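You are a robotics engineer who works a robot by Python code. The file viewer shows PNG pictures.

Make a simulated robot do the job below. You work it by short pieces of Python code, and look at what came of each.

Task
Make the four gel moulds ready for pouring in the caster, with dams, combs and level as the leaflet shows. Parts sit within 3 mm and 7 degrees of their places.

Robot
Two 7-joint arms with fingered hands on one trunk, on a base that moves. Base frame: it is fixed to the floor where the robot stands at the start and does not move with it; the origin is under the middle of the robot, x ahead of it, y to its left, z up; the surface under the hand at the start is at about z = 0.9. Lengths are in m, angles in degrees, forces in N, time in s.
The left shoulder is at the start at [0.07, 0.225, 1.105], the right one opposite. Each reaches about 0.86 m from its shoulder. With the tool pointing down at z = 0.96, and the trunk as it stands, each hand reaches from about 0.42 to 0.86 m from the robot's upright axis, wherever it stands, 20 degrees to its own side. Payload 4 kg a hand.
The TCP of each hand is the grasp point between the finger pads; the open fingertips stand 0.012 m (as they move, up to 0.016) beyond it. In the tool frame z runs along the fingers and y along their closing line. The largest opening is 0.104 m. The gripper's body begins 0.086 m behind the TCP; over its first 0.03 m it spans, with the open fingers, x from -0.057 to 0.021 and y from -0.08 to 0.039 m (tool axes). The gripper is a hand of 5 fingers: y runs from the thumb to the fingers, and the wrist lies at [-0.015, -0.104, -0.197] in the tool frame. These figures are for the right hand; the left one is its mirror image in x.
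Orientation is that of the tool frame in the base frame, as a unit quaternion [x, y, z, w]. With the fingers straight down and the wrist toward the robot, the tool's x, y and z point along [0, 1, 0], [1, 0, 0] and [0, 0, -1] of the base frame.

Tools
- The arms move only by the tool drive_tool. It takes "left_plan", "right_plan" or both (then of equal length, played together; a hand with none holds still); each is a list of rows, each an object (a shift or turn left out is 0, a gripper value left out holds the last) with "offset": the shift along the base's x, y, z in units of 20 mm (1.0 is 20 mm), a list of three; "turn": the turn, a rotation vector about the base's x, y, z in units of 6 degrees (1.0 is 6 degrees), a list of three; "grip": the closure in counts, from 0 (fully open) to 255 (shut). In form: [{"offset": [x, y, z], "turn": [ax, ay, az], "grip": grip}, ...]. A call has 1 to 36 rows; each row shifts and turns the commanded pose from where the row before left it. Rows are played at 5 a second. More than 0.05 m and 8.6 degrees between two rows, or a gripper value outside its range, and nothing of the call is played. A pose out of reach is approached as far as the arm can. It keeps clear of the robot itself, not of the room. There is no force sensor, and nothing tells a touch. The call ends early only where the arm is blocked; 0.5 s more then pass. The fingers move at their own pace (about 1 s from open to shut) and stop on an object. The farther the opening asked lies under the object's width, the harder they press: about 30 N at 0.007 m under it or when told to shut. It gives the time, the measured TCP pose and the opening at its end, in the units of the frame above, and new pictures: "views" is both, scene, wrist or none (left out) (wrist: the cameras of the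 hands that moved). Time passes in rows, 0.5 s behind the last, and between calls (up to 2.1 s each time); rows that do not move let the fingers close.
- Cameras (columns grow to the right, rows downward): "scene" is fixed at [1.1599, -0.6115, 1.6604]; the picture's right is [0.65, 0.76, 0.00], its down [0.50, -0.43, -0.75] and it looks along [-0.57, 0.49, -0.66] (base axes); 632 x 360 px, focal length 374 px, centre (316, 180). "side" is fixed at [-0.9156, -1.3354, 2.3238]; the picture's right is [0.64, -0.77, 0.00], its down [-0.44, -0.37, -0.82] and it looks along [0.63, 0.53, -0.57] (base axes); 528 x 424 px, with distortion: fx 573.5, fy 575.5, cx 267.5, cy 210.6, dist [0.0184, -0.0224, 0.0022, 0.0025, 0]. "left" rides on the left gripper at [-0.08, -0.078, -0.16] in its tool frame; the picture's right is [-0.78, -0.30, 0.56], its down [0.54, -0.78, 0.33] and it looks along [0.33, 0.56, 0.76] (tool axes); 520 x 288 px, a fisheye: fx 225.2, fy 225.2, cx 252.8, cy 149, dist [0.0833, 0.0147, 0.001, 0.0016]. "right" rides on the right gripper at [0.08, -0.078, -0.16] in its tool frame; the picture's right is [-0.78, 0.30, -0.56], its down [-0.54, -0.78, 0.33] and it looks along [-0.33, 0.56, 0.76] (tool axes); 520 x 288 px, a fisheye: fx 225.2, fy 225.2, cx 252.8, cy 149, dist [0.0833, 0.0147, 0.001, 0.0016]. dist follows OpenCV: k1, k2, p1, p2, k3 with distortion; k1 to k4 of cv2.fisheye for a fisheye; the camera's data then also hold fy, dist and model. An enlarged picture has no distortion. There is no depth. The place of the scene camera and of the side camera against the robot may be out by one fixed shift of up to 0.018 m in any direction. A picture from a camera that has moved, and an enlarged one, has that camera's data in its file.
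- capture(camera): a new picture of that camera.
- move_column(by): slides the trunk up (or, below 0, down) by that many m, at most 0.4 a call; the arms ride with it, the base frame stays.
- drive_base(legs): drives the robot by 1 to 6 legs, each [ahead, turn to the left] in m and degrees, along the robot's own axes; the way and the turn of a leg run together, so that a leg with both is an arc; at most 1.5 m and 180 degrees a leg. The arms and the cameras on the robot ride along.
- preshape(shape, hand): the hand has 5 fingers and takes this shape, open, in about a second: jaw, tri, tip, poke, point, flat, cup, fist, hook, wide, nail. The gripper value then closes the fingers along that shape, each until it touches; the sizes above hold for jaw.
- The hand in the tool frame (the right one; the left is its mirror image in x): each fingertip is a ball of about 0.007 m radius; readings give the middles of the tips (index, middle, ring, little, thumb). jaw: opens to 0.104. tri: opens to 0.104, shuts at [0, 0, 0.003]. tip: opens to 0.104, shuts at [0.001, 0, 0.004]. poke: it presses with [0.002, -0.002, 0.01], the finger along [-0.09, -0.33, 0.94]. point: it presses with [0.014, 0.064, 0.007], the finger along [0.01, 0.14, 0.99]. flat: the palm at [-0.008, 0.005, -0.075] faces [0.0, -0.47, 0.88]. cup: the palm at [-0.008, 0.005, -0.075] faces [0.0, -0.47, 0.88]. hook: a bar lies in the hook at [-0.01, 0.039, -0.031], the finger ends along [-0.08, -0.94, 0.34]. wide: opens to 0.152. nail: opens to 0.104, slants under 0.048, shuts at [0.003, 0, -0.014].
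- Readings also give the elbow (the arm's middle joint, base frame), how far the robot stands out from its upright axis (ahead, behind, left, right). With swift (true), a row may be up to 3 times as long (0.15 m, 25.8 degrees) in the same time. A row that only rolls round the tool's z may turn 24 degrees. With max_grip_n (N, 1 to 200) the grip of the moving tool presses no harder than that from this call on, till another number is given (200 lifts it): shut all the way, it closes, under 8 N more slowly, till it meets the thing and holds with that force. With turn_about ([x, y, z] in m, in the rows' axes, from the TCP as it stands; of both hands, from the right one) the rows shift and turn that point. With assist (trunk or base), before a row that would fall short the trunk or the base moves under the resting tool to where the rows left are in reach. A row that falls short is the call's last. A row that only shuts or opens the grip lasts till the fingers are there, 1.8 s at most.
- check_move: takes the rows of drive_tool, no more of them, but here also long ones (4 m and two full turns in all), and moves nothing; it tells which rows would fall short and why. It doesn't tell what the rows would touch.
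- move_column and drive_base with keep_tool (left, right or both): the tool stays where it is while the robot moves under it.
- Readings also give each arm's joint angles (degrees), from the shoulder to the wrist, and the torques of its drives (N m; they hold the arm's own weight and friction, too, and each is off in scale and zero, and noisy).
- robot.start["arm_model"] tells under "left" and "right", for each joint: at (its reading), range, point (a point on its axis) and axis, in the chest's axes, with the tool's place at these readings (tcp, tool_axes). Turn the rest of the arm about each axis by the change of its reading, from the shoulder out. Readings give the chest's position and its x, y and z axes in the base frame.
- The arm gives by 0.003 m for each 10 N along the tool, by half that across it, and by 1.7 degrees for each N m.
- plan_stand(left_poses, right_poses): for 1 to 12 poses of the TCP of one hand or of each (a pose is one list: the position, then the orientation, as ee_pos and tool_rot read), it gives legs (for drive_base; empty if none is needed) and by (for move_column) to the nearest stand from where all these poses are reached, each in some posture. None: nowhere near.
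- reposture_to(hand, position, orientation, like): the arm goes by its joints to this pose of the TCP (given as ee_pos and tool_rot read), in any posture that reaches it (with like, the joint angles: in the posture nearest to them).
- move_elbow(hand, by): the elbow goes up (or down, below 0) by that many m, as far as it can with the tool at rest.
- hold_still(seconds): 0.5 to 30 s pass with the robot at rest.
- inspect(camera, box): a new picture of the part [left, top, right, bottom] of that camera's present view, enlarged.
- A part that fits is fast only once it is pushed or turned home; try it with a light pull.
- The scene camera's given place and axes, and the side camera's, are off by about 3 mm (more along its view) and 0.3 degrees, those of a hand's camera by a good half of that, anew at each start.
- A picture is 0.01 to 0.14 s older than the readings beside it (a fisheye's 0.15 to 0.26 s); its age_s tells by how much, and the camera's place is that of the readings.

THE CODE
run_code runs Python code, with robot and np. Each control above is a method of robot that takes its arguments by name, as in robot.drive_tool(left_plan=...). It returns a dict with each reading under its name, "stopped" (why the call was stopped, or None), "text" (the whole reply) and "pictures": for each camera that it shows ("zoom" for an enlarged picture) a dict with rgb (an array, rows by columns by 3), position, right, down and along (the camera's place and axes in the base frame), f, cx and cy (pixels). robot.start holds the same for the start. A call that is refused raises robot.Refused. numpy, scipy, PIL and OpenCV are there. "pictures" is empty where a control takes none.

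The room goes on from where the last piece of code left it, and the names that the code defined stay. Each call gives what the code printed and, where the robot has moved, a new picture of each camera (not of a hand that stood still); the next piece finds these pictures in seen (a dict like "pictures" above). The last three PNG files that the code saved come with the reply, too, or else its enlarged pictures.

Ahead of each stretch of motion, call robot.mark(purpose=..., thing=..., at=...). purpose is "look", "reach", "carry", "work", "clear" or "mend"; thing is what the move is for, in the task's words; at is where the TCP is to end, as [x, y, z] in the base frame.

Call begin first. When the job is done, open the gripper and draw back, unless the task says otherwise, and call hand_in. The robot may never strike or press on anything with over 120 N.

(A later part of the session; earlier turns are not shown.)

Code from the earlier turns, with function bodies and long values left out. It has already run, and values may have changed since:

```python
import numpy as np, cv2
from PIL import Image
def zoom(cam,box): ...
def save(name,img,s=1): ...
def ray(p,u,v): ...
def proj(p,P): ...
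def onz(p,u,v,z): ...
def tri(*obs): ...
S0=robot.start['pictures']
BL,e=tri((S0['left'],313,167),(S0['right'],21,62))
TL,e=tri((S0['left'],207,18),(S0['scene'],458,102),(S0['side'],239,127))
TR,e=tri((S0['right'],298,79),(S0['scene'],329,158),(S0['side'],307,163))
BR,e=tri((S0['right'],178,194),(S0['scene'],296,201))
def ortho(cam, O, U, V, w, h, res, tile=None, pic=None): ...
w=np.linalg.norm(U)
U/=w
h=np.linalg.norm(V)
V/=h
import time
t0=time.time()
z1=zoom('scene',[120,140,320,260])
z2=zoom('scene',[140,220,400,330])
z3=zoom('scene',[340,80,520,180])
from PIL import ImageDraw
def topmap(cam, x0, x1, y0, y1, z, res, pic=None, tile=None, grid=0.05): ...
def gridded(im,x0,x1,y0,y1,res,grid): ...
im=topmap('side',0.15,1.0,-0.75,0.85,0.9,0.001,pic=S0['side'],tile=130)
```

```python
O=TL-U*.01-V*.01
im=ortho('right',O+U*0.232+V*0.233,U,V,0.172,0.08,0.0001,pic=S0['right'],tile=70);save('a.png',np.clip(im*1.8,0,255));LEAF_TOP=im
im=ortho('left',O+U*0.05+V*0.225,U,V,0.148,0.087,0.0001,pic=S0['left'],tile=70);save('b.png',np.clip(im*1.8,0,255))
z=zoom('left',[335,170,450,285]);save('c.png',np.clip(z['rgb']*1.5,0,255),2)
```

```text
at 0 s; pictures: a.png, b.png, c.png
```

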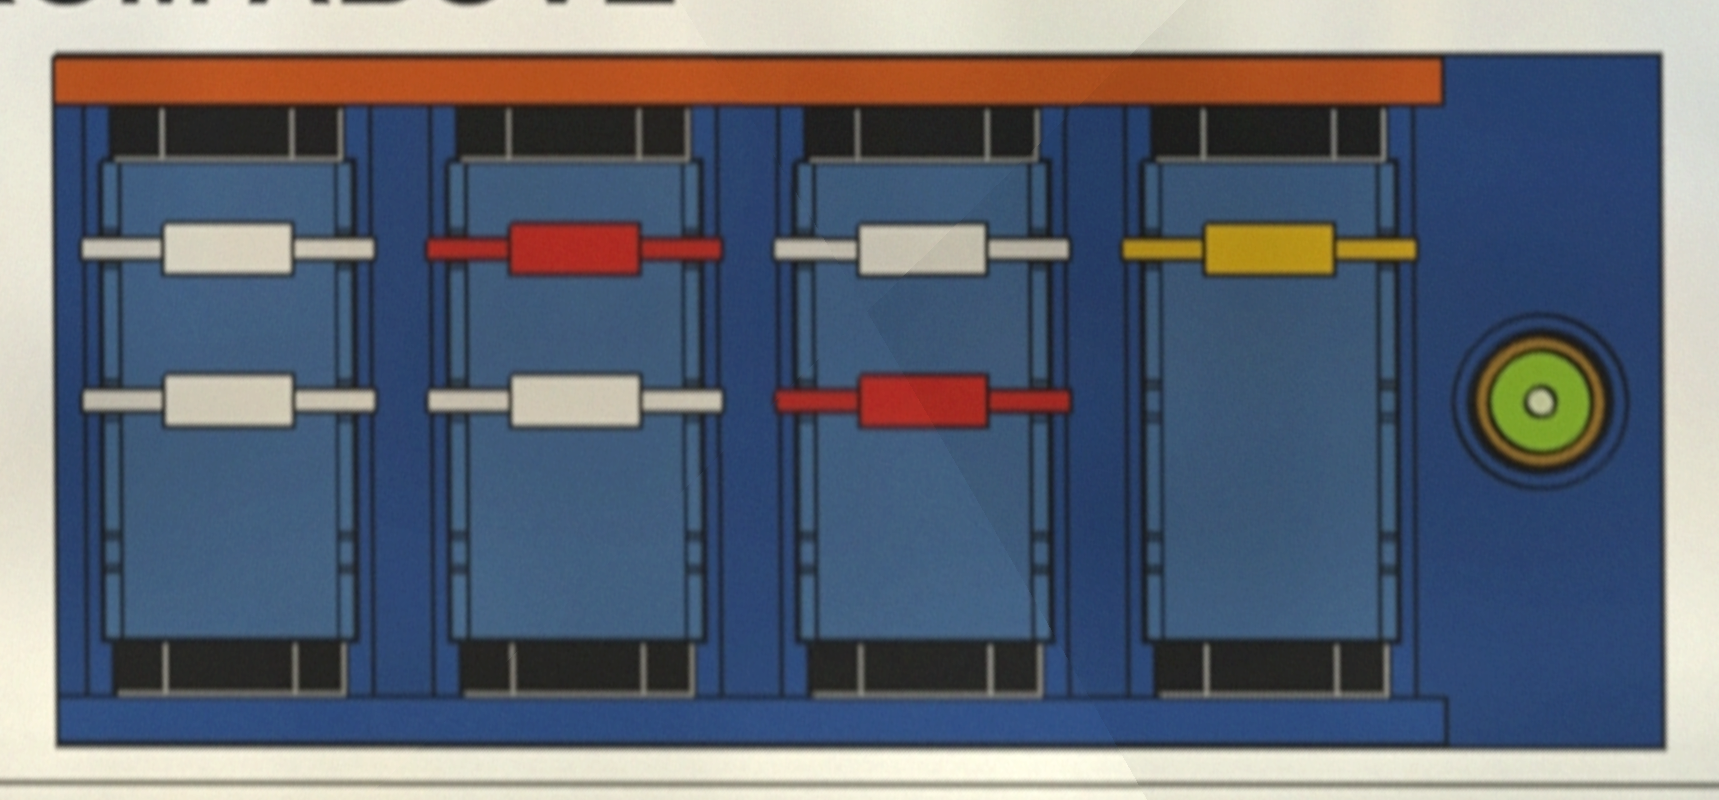

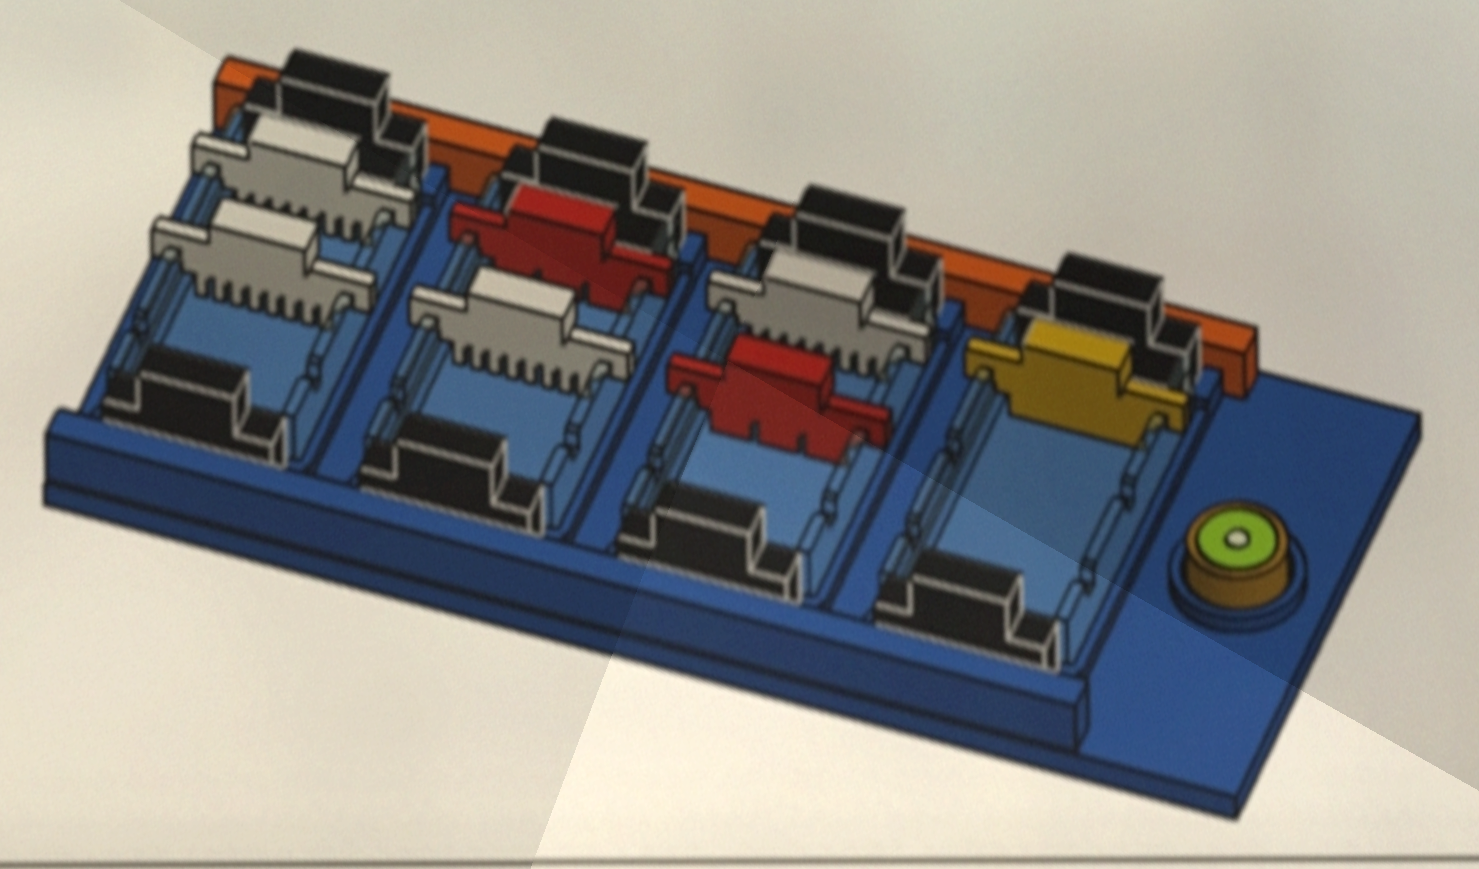

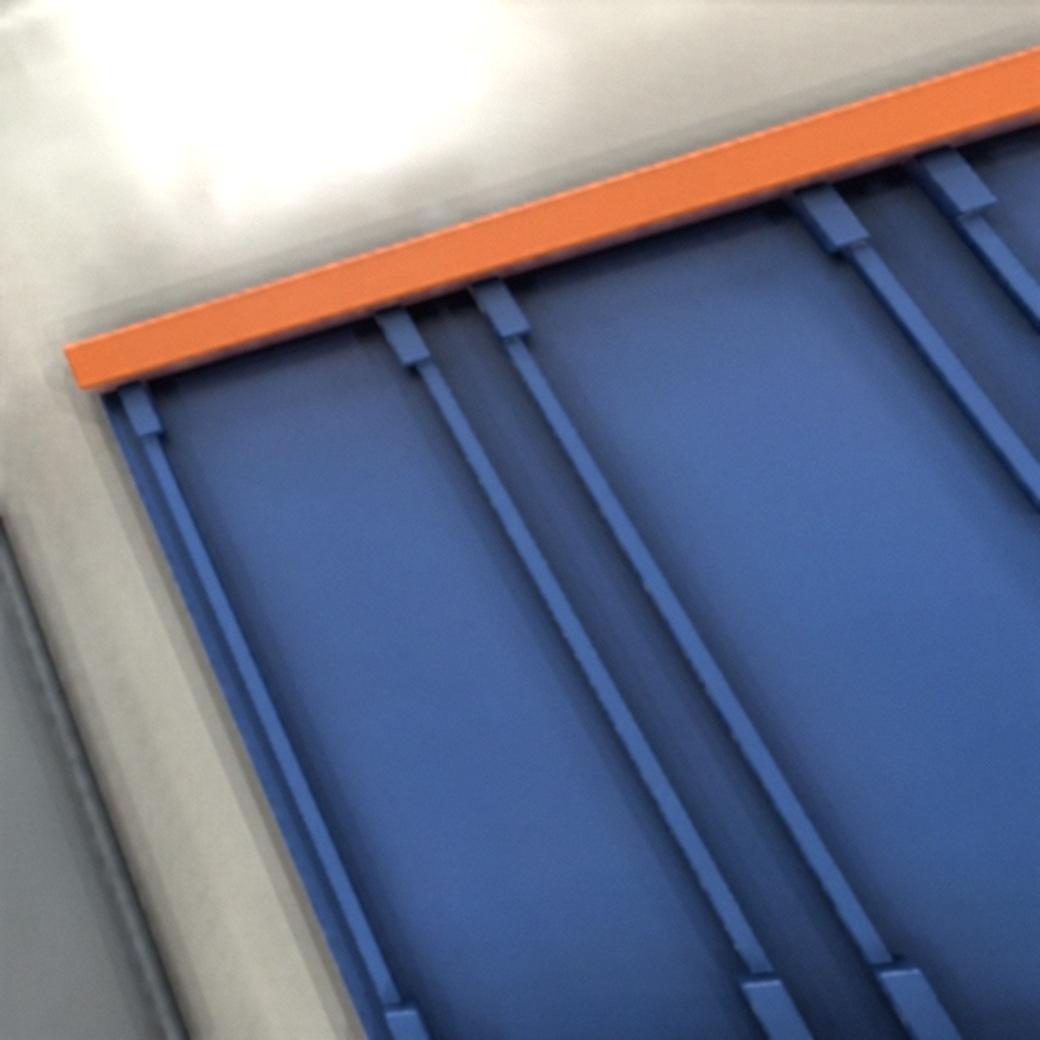

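```python
def zoomP(cam,P,half,pic=None):
    base=pic or CUR[cam]
    u,v=proj(base,np.array(P));H,W=base['rgb'].shape[:2]
    hv=half*(H/W if cam in('scene','side') else 1)
    return zoom(cam,[max(0,u-half),max(0,v-hv),min(W,u+half),min(H,v+hv)])
CUR=dict(S0)
def sheet(name,ims,cols=2,s=1):
    h=max(i.shape[0] for i in ims);w=max(i.shape[1] for i in ims);rows=(len(ims)+cols-1)//cols
    o=np.zeros((rows*h,cols*w,3),np.uint8)
    for k,i in enumerate(ims): o[k//cols*h:k//cols*h+i.shape[0],k%cols*w:k%cols*w+i.shape[1]]=np.clip(i,0,255)
    save(name,o,s)
zs=[zoomP('scene',P,26) for P in ([.37,.385,.92],[.81,-.315,.92],[.675,-.505,.905],[.66,-.3,.905])]
print([z['f'] for z in zs])
sheet('a.png',[z['rgb'] for z in zs],2,1.3)
zr=[zoomP('right',P,h) for P,h in (([.41,-.175,.905],30),([.49,-.39,.905],20),([.66,-.3,.905],20),([.36,-.075,.915],30))]
print([z['f'] for z in zr])
sheet('b.png',[z['rgb'] for z in zr],2,1.3)
zd=[zoomP('side',P,18) for P in ([.39,-.49,.92],[.69,-.385,.92],[.29,-.275,.905],[.58,-.53,.905])]
sheet('c.png',[z['rgb'] for z in zd],2,1.3)
```

```text
[4481.7, 4481.7, 4539.1, 4539.1]
[1417.1, 1939.8, 1939.8, 1011.2]
at 0 s; pictures: a.png, b.png, c.png
```

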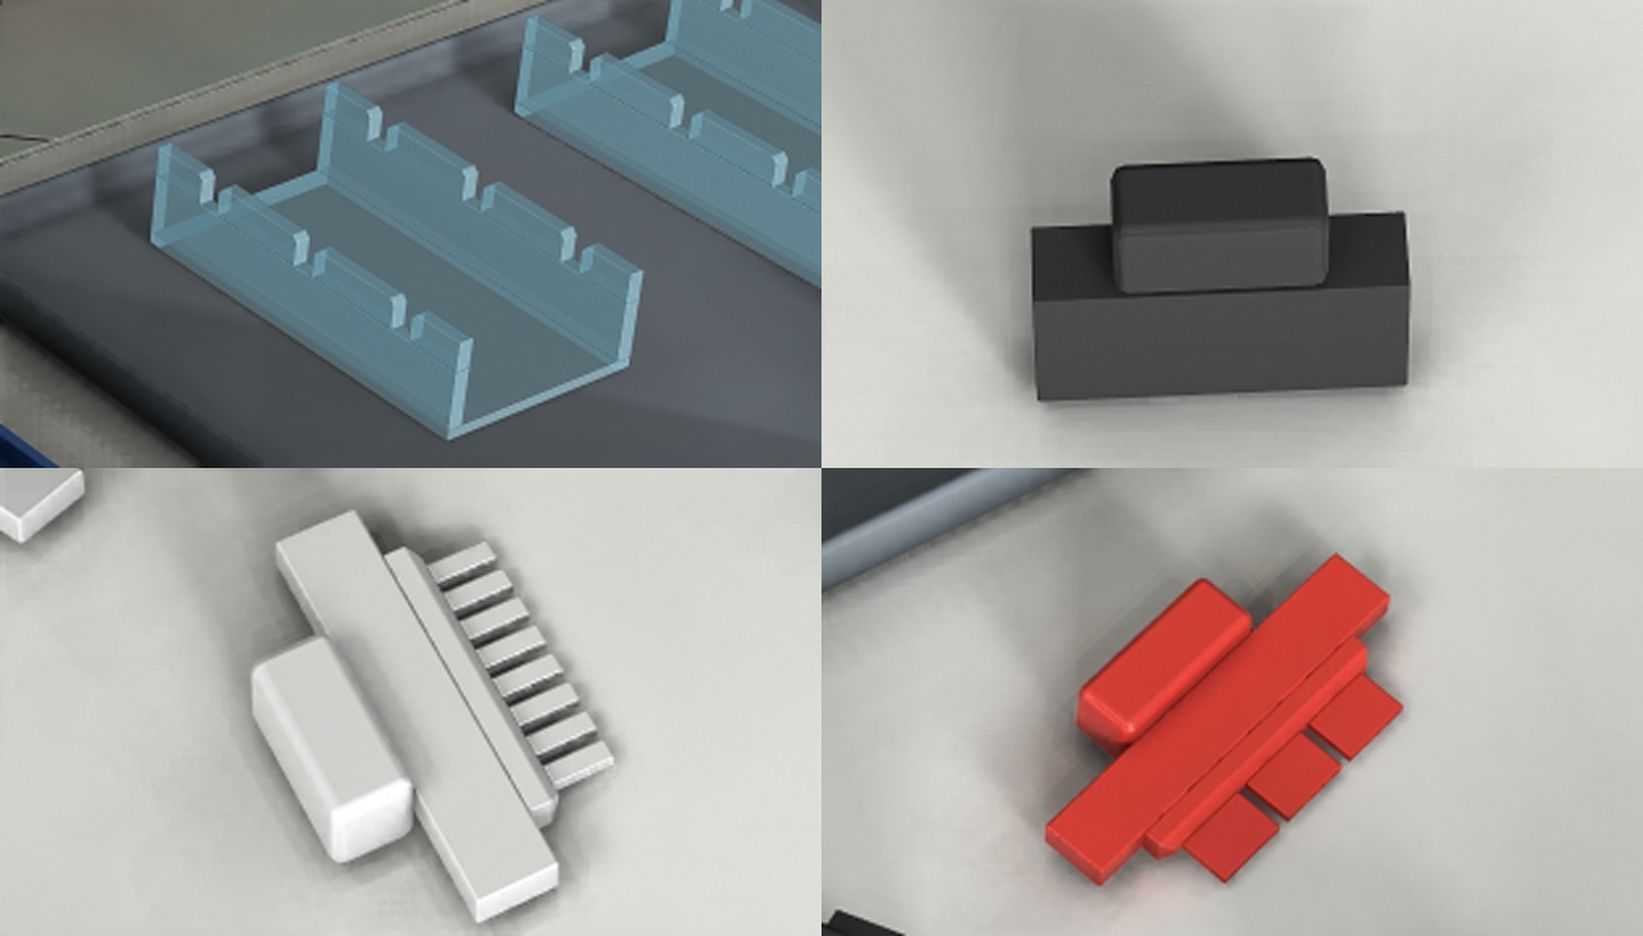

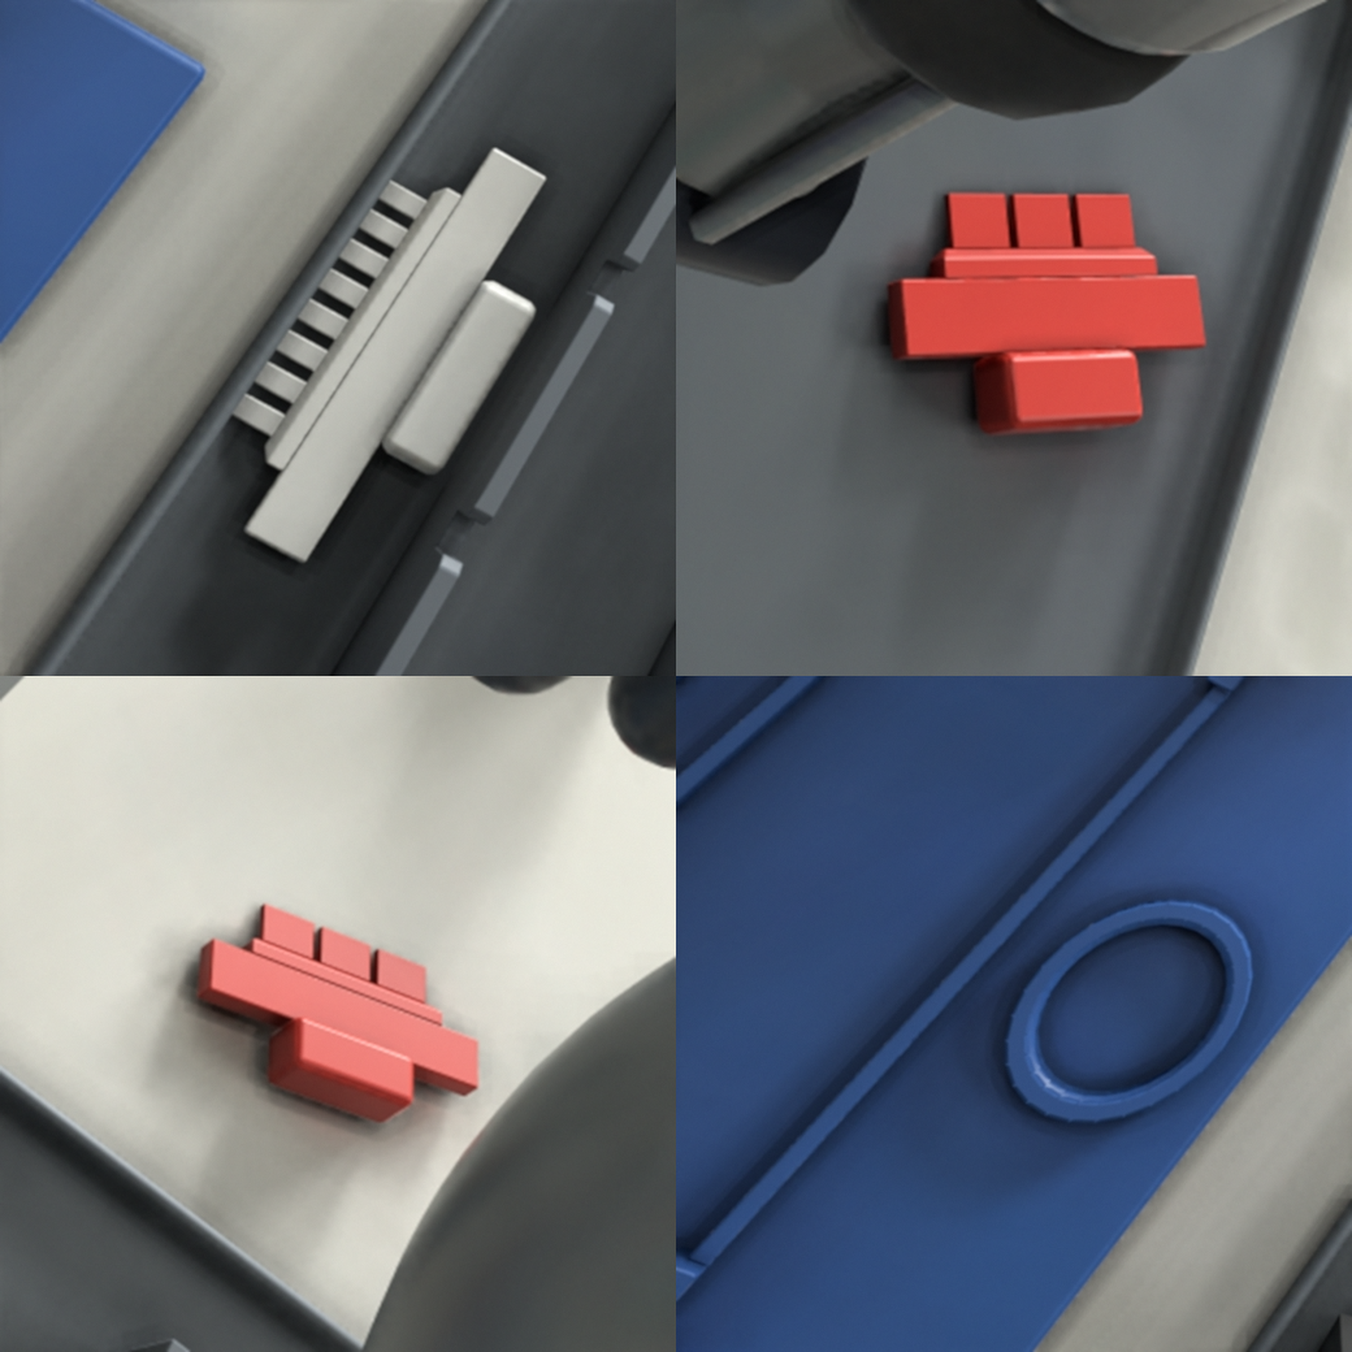

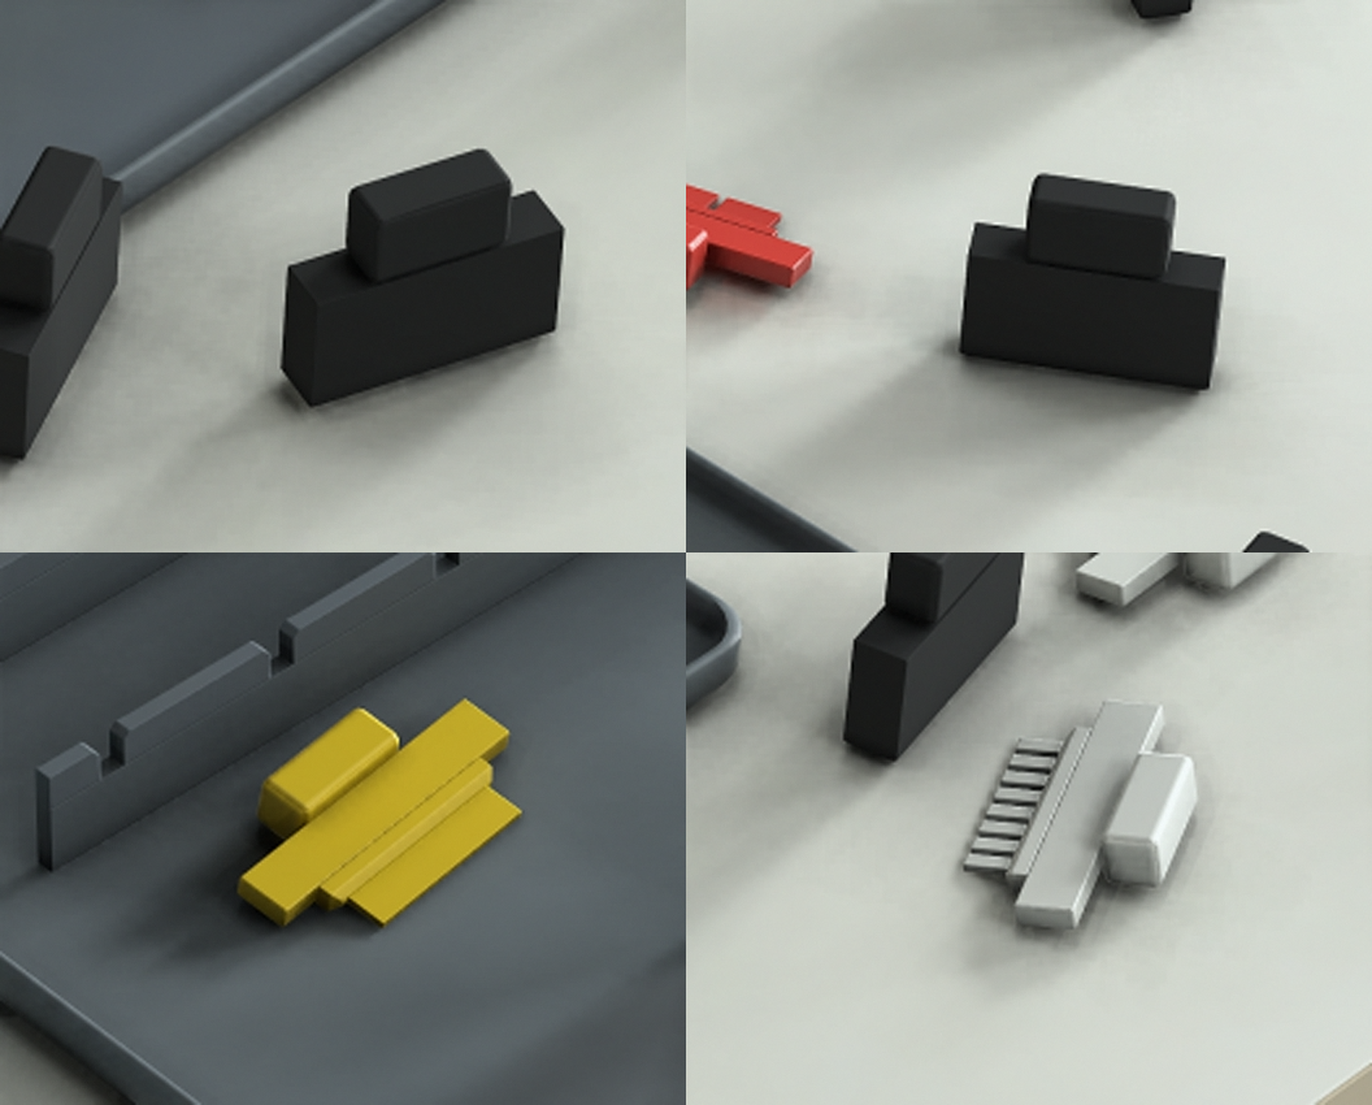

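```python
src=r'''
from scipy.spatial import ConvexHull
from scipy.spatial.transform import Rotation as Rot
from scipy.optimize import least_squares
from scipy.ndimage import map_coordinates, gaussian_filter, gaussian_filter1d
import itertools
def box(x0,x1,y0,y1,z0,z1):
    return np.array([[x,y,z] for x in(x0,x1) for y in(y0,y1) for z in(z0,z1)],float)
def rbox(x0,x1,y0,y1,z0,z1,r):
    out=[]
    dirs=[np.array(d,float)/np.linalg.norm(d) for d in ([1,0,0],[0,1,0],[0,0,1],[1,1,0],[1,0,1],[0,1,1])]
    for sx,x in((-1,x0+r),(1,x1-r)):
        for sy,y in((-1,y0+r),(1,y1-r)):
            for sz,z in((-1,z0+r),(1,z1-r)):
                for d in dirs: out.append(np.array([x,y,z])+r*d*[sx,sy,sz])
    return np.array(out)
def cyl(cx,cy,r,z0,z1,n=32):
    a=np.arange(n)*2*np.pi/n
    return np.array([[cx+r*np.cos(t),cy+r*np.sin(t),z] for z in(z0,z1) for t in a])
def hullinfo(V):
    h=ConvexHull(V);E=[]
    for f,s in enumerate(h.simplices):
        for k in range(3):
            g=h.neighbors[f,k]
            if g>f:
                i,j=[s[m] for m in range(3) if m!=k]
                c=h.equations[f,:3]@h.equations[g,:3]
                if c<0.9999: E.append((i,j,f,g,c<0.55))
    eq=np.unique(np.round(h.equations,7),axis=0)
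    return E,h.equations,eq
def occluded(P,C,eqs,shr=0.00025):
    occ=np.zeros(len(P),bool);D=C-P
    for eq in eqs:
        n=eq[:,:3];num=-(P@n.T+eq[:,3]+shr);den=D@n.T
        with np.errstate(divide='ignore',invalid='ignore'): t=num/den
        t1=np.where(den>1e-12,t,np.inf).min(1);t0=np.where(den<-1e-12,t,-np.inf).max(1)
        par=((np.abs(den)<=1e-12)&(num<0)).any(1)
        occ|=(np.maximum(t0,0)<np.minimum(t1,1))&~par
    return occ
def samples(pieces,C,step,extra=(),see_through=False):
    # pieces in world; returns index pairs into the stacked vertices and t
    infos=[hullinfo(V) for V in pieces];I=[];J=[];T=[];K=[];off=0
    for pk,(V,(E,eq,_)) in enumerate(zip(pieces,infos)):
        fr=(eq[:,:3]@C+eq[:,3])>0
        for i,j,f,g,sharp in E:
            if (fr[f]!=fr[g]) or (sharp and fr[f]):
                L=np.linalg.norm(V[i]-V[j]);n=int(L/step+0.5)
                if n==0 and L>step*.3:n=1
                for k in range(n): I.append(off+i);J.append(off+j);T.append((k+.5)/n);K.append(pk)
        off+=len(V)
    I=np.array(I);J=np.array(J);T=np.array(T)[:,None];K=np.array(K);A=np.vstack(pieces)
    P=A[I]*(1-T)+A[J]*T
    eqs=[x[2] for x in infos]
    ok=~occluded(P,C,([] if see_through else eqs)+[hullinfo(V)[2] for V in extra])
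    for pk,eq in enumerate(eqs):   # seams inside a flat face
        d=(P@eq[:,:3].T+eq[:,3]);ins=(d<2e-5).all(1)&(K!=pk)
        ok&=~(ins&((np.abs(d)<2e-5).sum(1)!=1))
    return I[ok],J[ok],T[ok]
def prep(pic):
    if '_g' not in pic:
        im=np.sqrt(pic['rgb'].astype(np.float32)/255+0.02)*200
        pic['_g']=[gaussian_filter(im[...,c],0.7) for c in range(3)]
    return pic['_g']
def search(pic,uv,n,rng,thr=1.2):
    g=prep(pic);H,W=g[0].shape
    s=np.arange(-rng-1,rng+1.01,0.5);tt=np.stack([-n[:,1],n[:,0]],1);pr=0
    for k in(-2,0,2):
        q=uv[:,None,:]+s[None,:,None]*n[:,None,:]+k*tt[:,None,:]-0.5
        pr=pr+np.stack([map_coordinates(c,[q[...,1],q[...,0]],order=1,mode='nearest') for c in g],-1)/3
    d=np.linalg.norm(gaussian_filter1d(pr,1.5,axis=1,order=1),axis=2)*2/np.sqrt(3)
    pk=(d[:,1:-1]>=d[:,:-2])&(d[:,1:-1]>d[:,2:])
    sc=np.where(pk,d[:,1:-1]**0.7*np.exp(-.5*(s[1:-1]/(rng*.6))**2),0)
    k=sc.argmax(1)+1;r=np.arange(len(uv));a,b,c=d[r,k-1],d[r,k],d[r,k+1]
    o=s[k]+0.5*np.clip(0.5*(a-c)/np.minimum(a-2*b+c,-1e-6),-1,1)
    ok=(sc.max(1)>0)&(b>thr)&(uv[:,0]>3)&(uv[:,0]<W-3)&(uv[:,1]>3)&(uv[:,1]<H-3)
    if '_mask' in pic:
        ok&=pic['_mask'][np.clip(uv[:,1].astype(int),0,H-1),np.clip(uv[:,0].astype(int),0,W-1)]
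    return o,ok,np.clip(b/6,0.25,1)
def corr(pic,c):
    # c: shift (m) and turn (rad) in the camera's own axes
    A=np.stack([pic['right'],pic['down'],pic['along']],1);u,_,vt=np.linalg.svd(A);A=u@vt
    B=A@Rot.from_rotvec(c[3:6]).as_matrix();q=dict(pic)
    q['position']=np.array(pic['position'])+A@c[:3];q['right'],q['down'],q['along']=B.T
    return q
def efit(terms,x0,scale,rngs=(3,2,1.2,.8,.6,.6),prior=None,verbose=False,extra_res=None):
    # terms: dicts with pic, model(x)->pieces in world, cam(x)->pic with pose; rngs in mm
    x=np.array(x0,float);scale=np.array(scale,float)
    for rg in rngs:
        obs=[]
        for t in terms:
            pic=t['pic'];prep(pic);cam=t['cam'](x) if 'cam' in t else pic;pcs=t['model'](x)
            I,J,T=samples(pcs,cam['position'],t.get('step',0.0012),t.get('occ',()),t.get('thru',False));A=np.vstack(pcs)
            P=A[I]*(1-T)+A[J]*T;uv=proj(cam,P);dv=proj(cam,P+1e-3*(A[J]-A[I])/np.linalg.norm(A[J]-A[I],axis=1)[:,None])-uv
            L=np.linalg.norm(dv,axis=1);n=np.stack([-dv[:,1],dv[:,0]],1)/np.maximum(L,1e-9)[:,None]
            H,W=pic['rgb'].shape[:2];ins=(uv[:,0]>3)&(uv[:,0]<W-3)&(uv[:,1]>3)&(uv[:,1]<H-3)
            if not ins.any(): continue
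            ppm=cam['f']/np.median((P[ins]-cam['position'])@cam['along'])/1000
            I,J,T,uv,n,L=I[ins],J[ins],T[ins],uv[ins],n[ins],L[ins]
            o,ok,w=search(pic,uv,n,max(2.,rg*ppm));ok&=L>0.25*ppm
            obs.append((t,I[ok],J[ok],T[ok],(uv+n*o[:,None])[ok],n[ok],w[ok]*t.get('w',1),ppm,len(ok)))
        def parts(y):
            xx=x+y*scale;out=[];cache={}
            for t,I,J,T,m,n,w,ppm,_ in obs:
                k=id(t['model'])
                if k not in cache: cache[k]=np.vstack(t['model'](xx))
                A=cache[k];cam=t['cam'](xx) if 'cam' in t else t['pic']
                out.append(((proj(cam,A[I]*(1-T)+A[J]*T)-m)*n).sum(1)/ppm)
            return out
        y=np.zeros(len(x));sg=max(0.15,rg*.25)
        r0=np.concatenate(parts(y));ww=np.concatenate([o[6] for o in obs])
        Jm=np.stack([(np.concatenate(parts(np.eye(len(x))[k]*.01))-r0)/.01 for k in range(len(x))],1)
        if extra_res is not None:
            e0=extra_res(x);Je=np.stack([(extra_res(x+np.eye(len(x))[k]*.01*scale)-e0)/.01 for k in range(len(x))],1)
        for it in range(12):
            r=r0+Jm@y;wt=ww/(1+(r/sg)**2)/0.6**2
            Hs=Jm.T@(Jm*wt[:,None])+np.eye(len(x))*.05;gr=Jm.T@(wt*r0)
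            if prior is not None:
                pw=(scale/np.array(prior))**2;Hs+=np.diag(pw);gr+=pw*(x-np.array(x0))/scale
            if extra_res is not None: Hs+=Je.T@Je;gr+=Je.T@e0
            y=-np.linalg.solve(Hs,gr)
        rs=parts(y);x=x+y*scale
    info=[(int((np.abs(r)<.35).sum()),o[8],round(float(np.median(np.abs(r))),2) if len(r) else None) for r,o in zip(rs,obs)]
    efit.sd=np.sqrt(np.diag(np.linalg.inv(Hs)))*scale
    return x,info
def overlay(cam,pcs,s=2,gain=1.,step=0.0008,extra=(),thru=False,img=None,col=(0,255,0)):
    im=np.clip(cam['rgb']*gain,0,255).astype(np.uint8)
    im=cv2.resize(im,None,fx=s,fy=s,interpolation=cv2.INTER_CUBIC) if img is None else img
    I,J,T=samples(pcs,cam['position'],step,extra,thru);A=np.vstack(pcs);uv=proj(cam,A[I]*(1-T)+A[J]*T)*s
    for u,v in uv:
        if 0<=u<im.shape[1]-1 and 0<=v<im.shape[0]-1: im[max(0,int(v-.5)):int(v-.5)+2,max(0,int(u-.5)):int(u-.5)+2]=col
    return im
def Rz(d): return Rot.from_euler('z',d,degrees=True).as_matrix()
def Ry(d): return Rot.from_euler('y',d,degrees=True).as_matrix()
def Rx(d): return Rot.from_euler('x',d,degrees=True).as_matrix()
def place(pcs,R,t): return [V@R.T+np.array(t) for V in pcs]
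'''
open('lib1.py','w').write(src);exec(src)
np.set_printoptions(precision=4,suppress=True,linewidth=160)
# caster views
CV={}
CV['right']=[zoomP('right',P,h) for P,h in (([.45,-.07,.915],36),([.36,-.07,.915],30),([.46,.02,.915],30),([.38,.03,.915],26),([.47,.10,.915],22))]
CV['left']=[zoomP('left',P,h) for P,h in (([.47,.22,.915],36),([.38,.24,.915],36),([.47,.13,.915],32),([.4,.14,.915],30),([.46,.05,.915],26))]
CV['scene']=[zoomP('scene',P,36) for P in ([.33,-.06,.915],[.43,-.07,.915],[.33,.08,.915],[.36,.22,.915],[.45,.22,.915],[.44,.08,.915])]
CV['side']=[zoomP('side',P,24) for P in ([.46,.21,.915],[.45,.09,.915],[.36,.2,.915])]
sheet('a.png',[z['rgb']*1.3 for z in CV['scene']],2,1.2)
a=tri((zr[0],204/1.3,70/1.3),(z1,1012/2,231/2));print(a)
for u,v in((869,72),(1012,231)):print(onz(z1,u/2,v/2,.91))
print(onz(z,66/2,348/2,.93),onz(z,82/2,390/2,.93))
```

```text
(array([ 0.4425, -0.1239,  0.9068]), [0.0005, 0.0005])
[ 0.2874 -0.1047  0.91  ]
[ 0.4459 -0.1256  0.91  ]
[0.4853 0.2356 0.93  ] [0.4751 0.2372 0.93  ]
at 0 s; pictures: a.png
```

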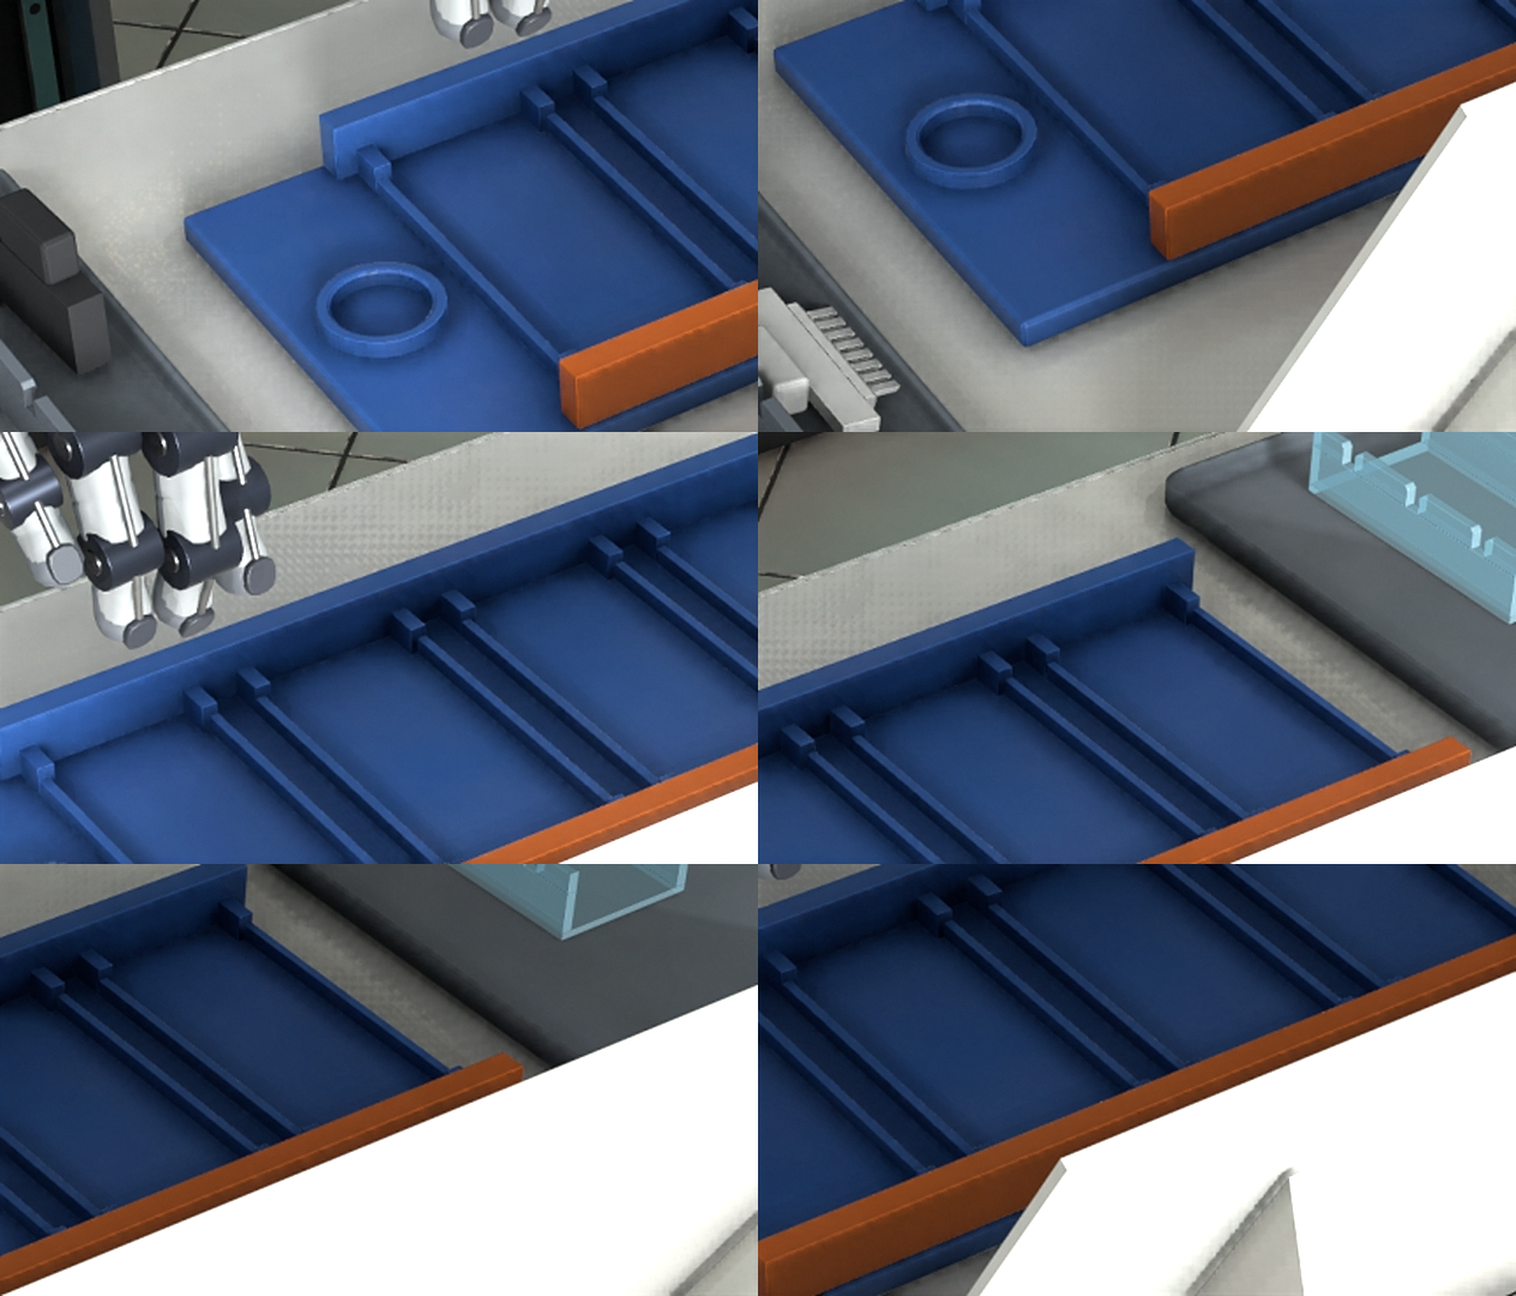

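```python
CD=dict(W=79.7,Wi=68.7,L=160,Lr=210.5,hb=8,hw=32,pitch=80,ri=29.5,ro=33,hr=12,pi=27.5,pa=56,hp=18,rb=-182.3,rr=20,rh=14)
def caster(D):
    d={k:v/1000 for k,v in D.items()};g=type('g',(),d)
    p=[box(-g.W,g.W,-g.Lr,g.L,0,g.hb),box(g.Wi,g.W,-g.L,g.L,g.hb,g.hw),box(-g.W,-g.Wi,-g.L,g.L,g.hb,g.hw)]
    for k in(1.5,.5,-.5,-1.5):
        c=k*g.pitch
        for s in(-1,1):
            p.append(box(-g.pa,g.pa,c+s*g.ri,c+s*g.ro,g.hb,g.hr))
            for e in(-1,1): p.append(box(e*g.pa,e*g.Wi,c+s*g.pi,c+s*g.ro,g.hb,g.hp))
    p.append(cyl(0,g.rb,g.rr,g.hb,g.rh,24))
    return p
# manual points for a first guess
def lp(D,n):
    return np.array(n(type('g',(),{k:v/1000 for k,v in D.items()})))
sc=CV['scene']
pts=[(sc[0],185/1.2,218/1.2,lambda g:(-g.W,-g.Lr,g.hb)),(sc[0],319/1.2,115/1.2,lambda g:(-g.W,-g.L,g.hw)),(sc[0],335/1.2,128/1.2,lambda g:(-g.Wi,-g.L,g.hw)),(sc[0],336/1.2,179/1.2,lambda g:(-g.Wi,-g.L,g.hb)),
(sc[0],559/1.2,359/1.2,lambda g:(g.Wi,-g.L,g.hw)),(sc[0],577/1.2,376/1.2,lambda g:(g.W,-g.L,g.hw)),(sc[0],579/1.2,428/1.2,lambda g:(g.W,-g.L,g.hb)),(sc[1],(1027-758)/1.2,347/1.2,lambda g:(g.W,-g.Lr,0)),
(sc[3],(1177-758)/1.2,(537-432)/1.2,lambda g:(-g.W,g.L,g.hw)),(sc[3],(1452-758)/1.2,(736-432)/1.2,lambda g:(g.Wi,g.L,g.hw)),(sc[3],(1470-758)/1.2,(747-432)/1.2,lambda g:(g.W,g.L,g.hw)),
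(zr[0],205/1.3,70/1.3,lambda g:(g.W,-g.Lr,g.hb)),(z,66/2,348/2,lambda g:(g.W,g.L,g.hw)),(z,82/2,390/2,lambda g:(g.Wi,g.L,g.hw)),(zr[3],(1128-676)/1.3,(1010-676)/1.3,lambda g:(0,g.rb,g.rh))]
def f(x):
    D=dict(CD,hb=x[4],hw=x[5]);r=[]
    for p,u,v,n in pts:
        P=Rz(x[3])@lp(D,n)+x[:3]
        if p['position'][0]>1: P=P-x[6:9]
        r+=list((proj(p,P)-[u,v])/p['f']*np.linalg.norm(P-p['position'])*1000)
    return np.r_[r,x[6:9]*30,(x[2]-.9)*300]
s=least_squares(f,[.385,.085,.9,-7,8,32,0,0,0],x_scale=[.001]*3+[1,1,1]+[.001]*3);print(s.x,s.fun)
X0=s.x
```

```text
[ 0.3884  0.0922  0.8895 -7.3674  6.7956 26.2197 -0.0035 -0.0018 -0.0153] [-1.0962 -0.8936 -0.2571 -0.6055 -0.0371  0.6737  1.1071  0.2501  0.3049  0.1458  0.7364  0.9778  0.8074  0.6565 -1.0075 -1.6781 -0.6451 -0.5985 -0.6092
 -0.2832  0.7125  1.3677 -0.075   3.3921 -3.1495  0.8295 -2.7702  0.9773  3.3367  0.6425 -0.1038 -0.0527 -0.4584 -3.1592]
at 0 s; pictures: none, as the robot has not moved
```

```python
def f(x):
    D={k:v*x[9] for k,v in dict(CD,hb=x[4],hw=x[5]).items()};r=[]
    for p,u,v,n in pts:
        P=Rz(x[3])@lp(D,n)+x[:3]
        if p['position'][0]>1: P=P-x[6:9]
        r+=list((proj(p,P)-[u,v])/p['f']*np.linalg.norm(P-p['position'])*1000)
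    return np.r_[r,x[6:9]*30,(x[2]-.9)*100]
s=least_squares(f,[.385,.085,.9,-7,8,32,0,0,0,1],x_scale=[.001]*3+[1,1,1]+[.001]*3+[.01]);print(s.x,s.fun)
X0=s.x
keys=list(CD);D0={k:v*X0[9] for k,v in dict(CD,hb=X0[4],hw=X0[5],hr=X0[4]+4,hp=X0[4]+10,rh=X0[4]+6).items()}
nk=len(keys);cams=['right','left','scene','side']
def cm(x): return place(caster(dict(zip(keys,x[4:4+nk]))),Rz(x[3]),x[:3])
def mkcam(pic,ci):
    def g(x):
        q=corr(pic,x[4+nk+6*ci:4+nk+6*ci+6])
        if ci>=2:q['position']=q['position']+x[-3:]
        return q
    return g
LEAF=[np.array([BL,BR,TL,TR,BL+[.003,0,0],TR+[.003,0,0]])]
terms=[dict(pic=p,model=cm,cam=mkcam(p,ci),occ=LEAF,step=.002) for ci,c in enumerate(cams) for p in CV[c]]
x0=np.r_[X0[:4],[D0[k] for k in keys],np.zeros(24),X0[6:9]]
x0[-3:]=X0[6:9]
scale=np.r_[[.001]*3,.3,[1]*nk,([.001]*3+[.002]*3)*4,[.001]*3]
prior=np.r_[.05,.05,.01,5,[3]*nk,([.001]*3+[.0022]*3)*2,([.002,.002,.003]+[.004]*3)*2,[.01]*3]
t0=time.time()
x,info=efit(terms,x0,scale,rngs=(4,3,2,1.5,1,.8,.6,.6),prior=prior);print(time.time()-t0,info)
print(x[:4],dict(zip(keys,np.round(x[4:4+nk],2))),x[4+nk:-3].reshape(4,6),x[-3:],efit.sd[:4+nk])
XC=x
sheet('a.png',[overlay(terms[i]['cam'](x),cm(x),1.5,1.3) for i in(0,6,10,16)],2)
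```

```text
[ 0.3892  0.0901  0.9028 -7.1709  9.0019 28.2093 -0.0193  0.0117 -0.0167  0.9782] [-1.1509 -0.8203 -0.3694 -0.4669 -0.1191  0.7738  0.9845  0.193   0.6405  0.1244  1.0955  0.9266  1.1577  0.4538 -0.4228 -0.1017 -1.3075 -0.9808 -0.8941
 -0.8399  0.4259  0.7618 -1.1305  1.4866 -0.6084 -0.8374 -0.064  -0.4718  0.5169 -0.1841 -0.579   0.3496 -0.502   0.2775]
20.398693084716797 [(217, 388, 0.15), (289, 376, 0.1), (274, 437, 0.12), (303, 469, 0.07), (207, 310, 0.07), (261, 350, 0.06), (292, 367, 0.12), (276, 375, 0.07), (338, 461, 0.17), (199, 294, 0.09), (791, 1141, 0.1), (658, 934, 0.08), (1281, 1606, 0.06), (1028, 1324, 0.05), (858, 1179, 0.04), (1191, 1568, 0.04), (732, 1461, 0.13), (844, 1861, 0.13), (579, 954, 0.11)]
[ 0.3897  0.0891  0.9091 -7.0488] {'W': np.float64(76.85), 'Wi': np.float64(66.34), 'L': np.float64(155.67), 'Lr': np.float64(205.74), 'hb': np.float64(9.95), 'hw': np.float64(28.69), 'pitch': np.float64(79.04), 'ri': np.float64(30.87), 'ro': np.float64(30.88), 'hr': np.float64(12.96), 'pi': np.float64(26.63), 'pa': np.float64(54.06), 'hp': np.float64(19.05), 'rb': np.float64(-178.39), 'rr': np.float64(19.26), 'rh': np.float64(15.31)} [[ 0.0003 -0.0002 -0.0012  0.002  -0.0018 -0.0037]
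 [ 0.0007  0.      0.0009 -0.     -0.0004 -0.0028]
 [-0.0016  0.0026 -0.004  -0.0011  0.0033 -0.006 ]
 [-0.0026 -0.0014  0.0016  0.0002  0.0018 -0.0025]] [-0.0251  0.0132 -0.0091] [0.0008 0.0008 0.001  0.0634 0.1453 0.1279 0.2967 0.3812 0.1146 0.103  0.1445 0.0585 0.0585 0.1168 0.0816 0.1235 0.1256 0.3489 0.0876 0.1937]
at 0 s; pictures: a.png
```

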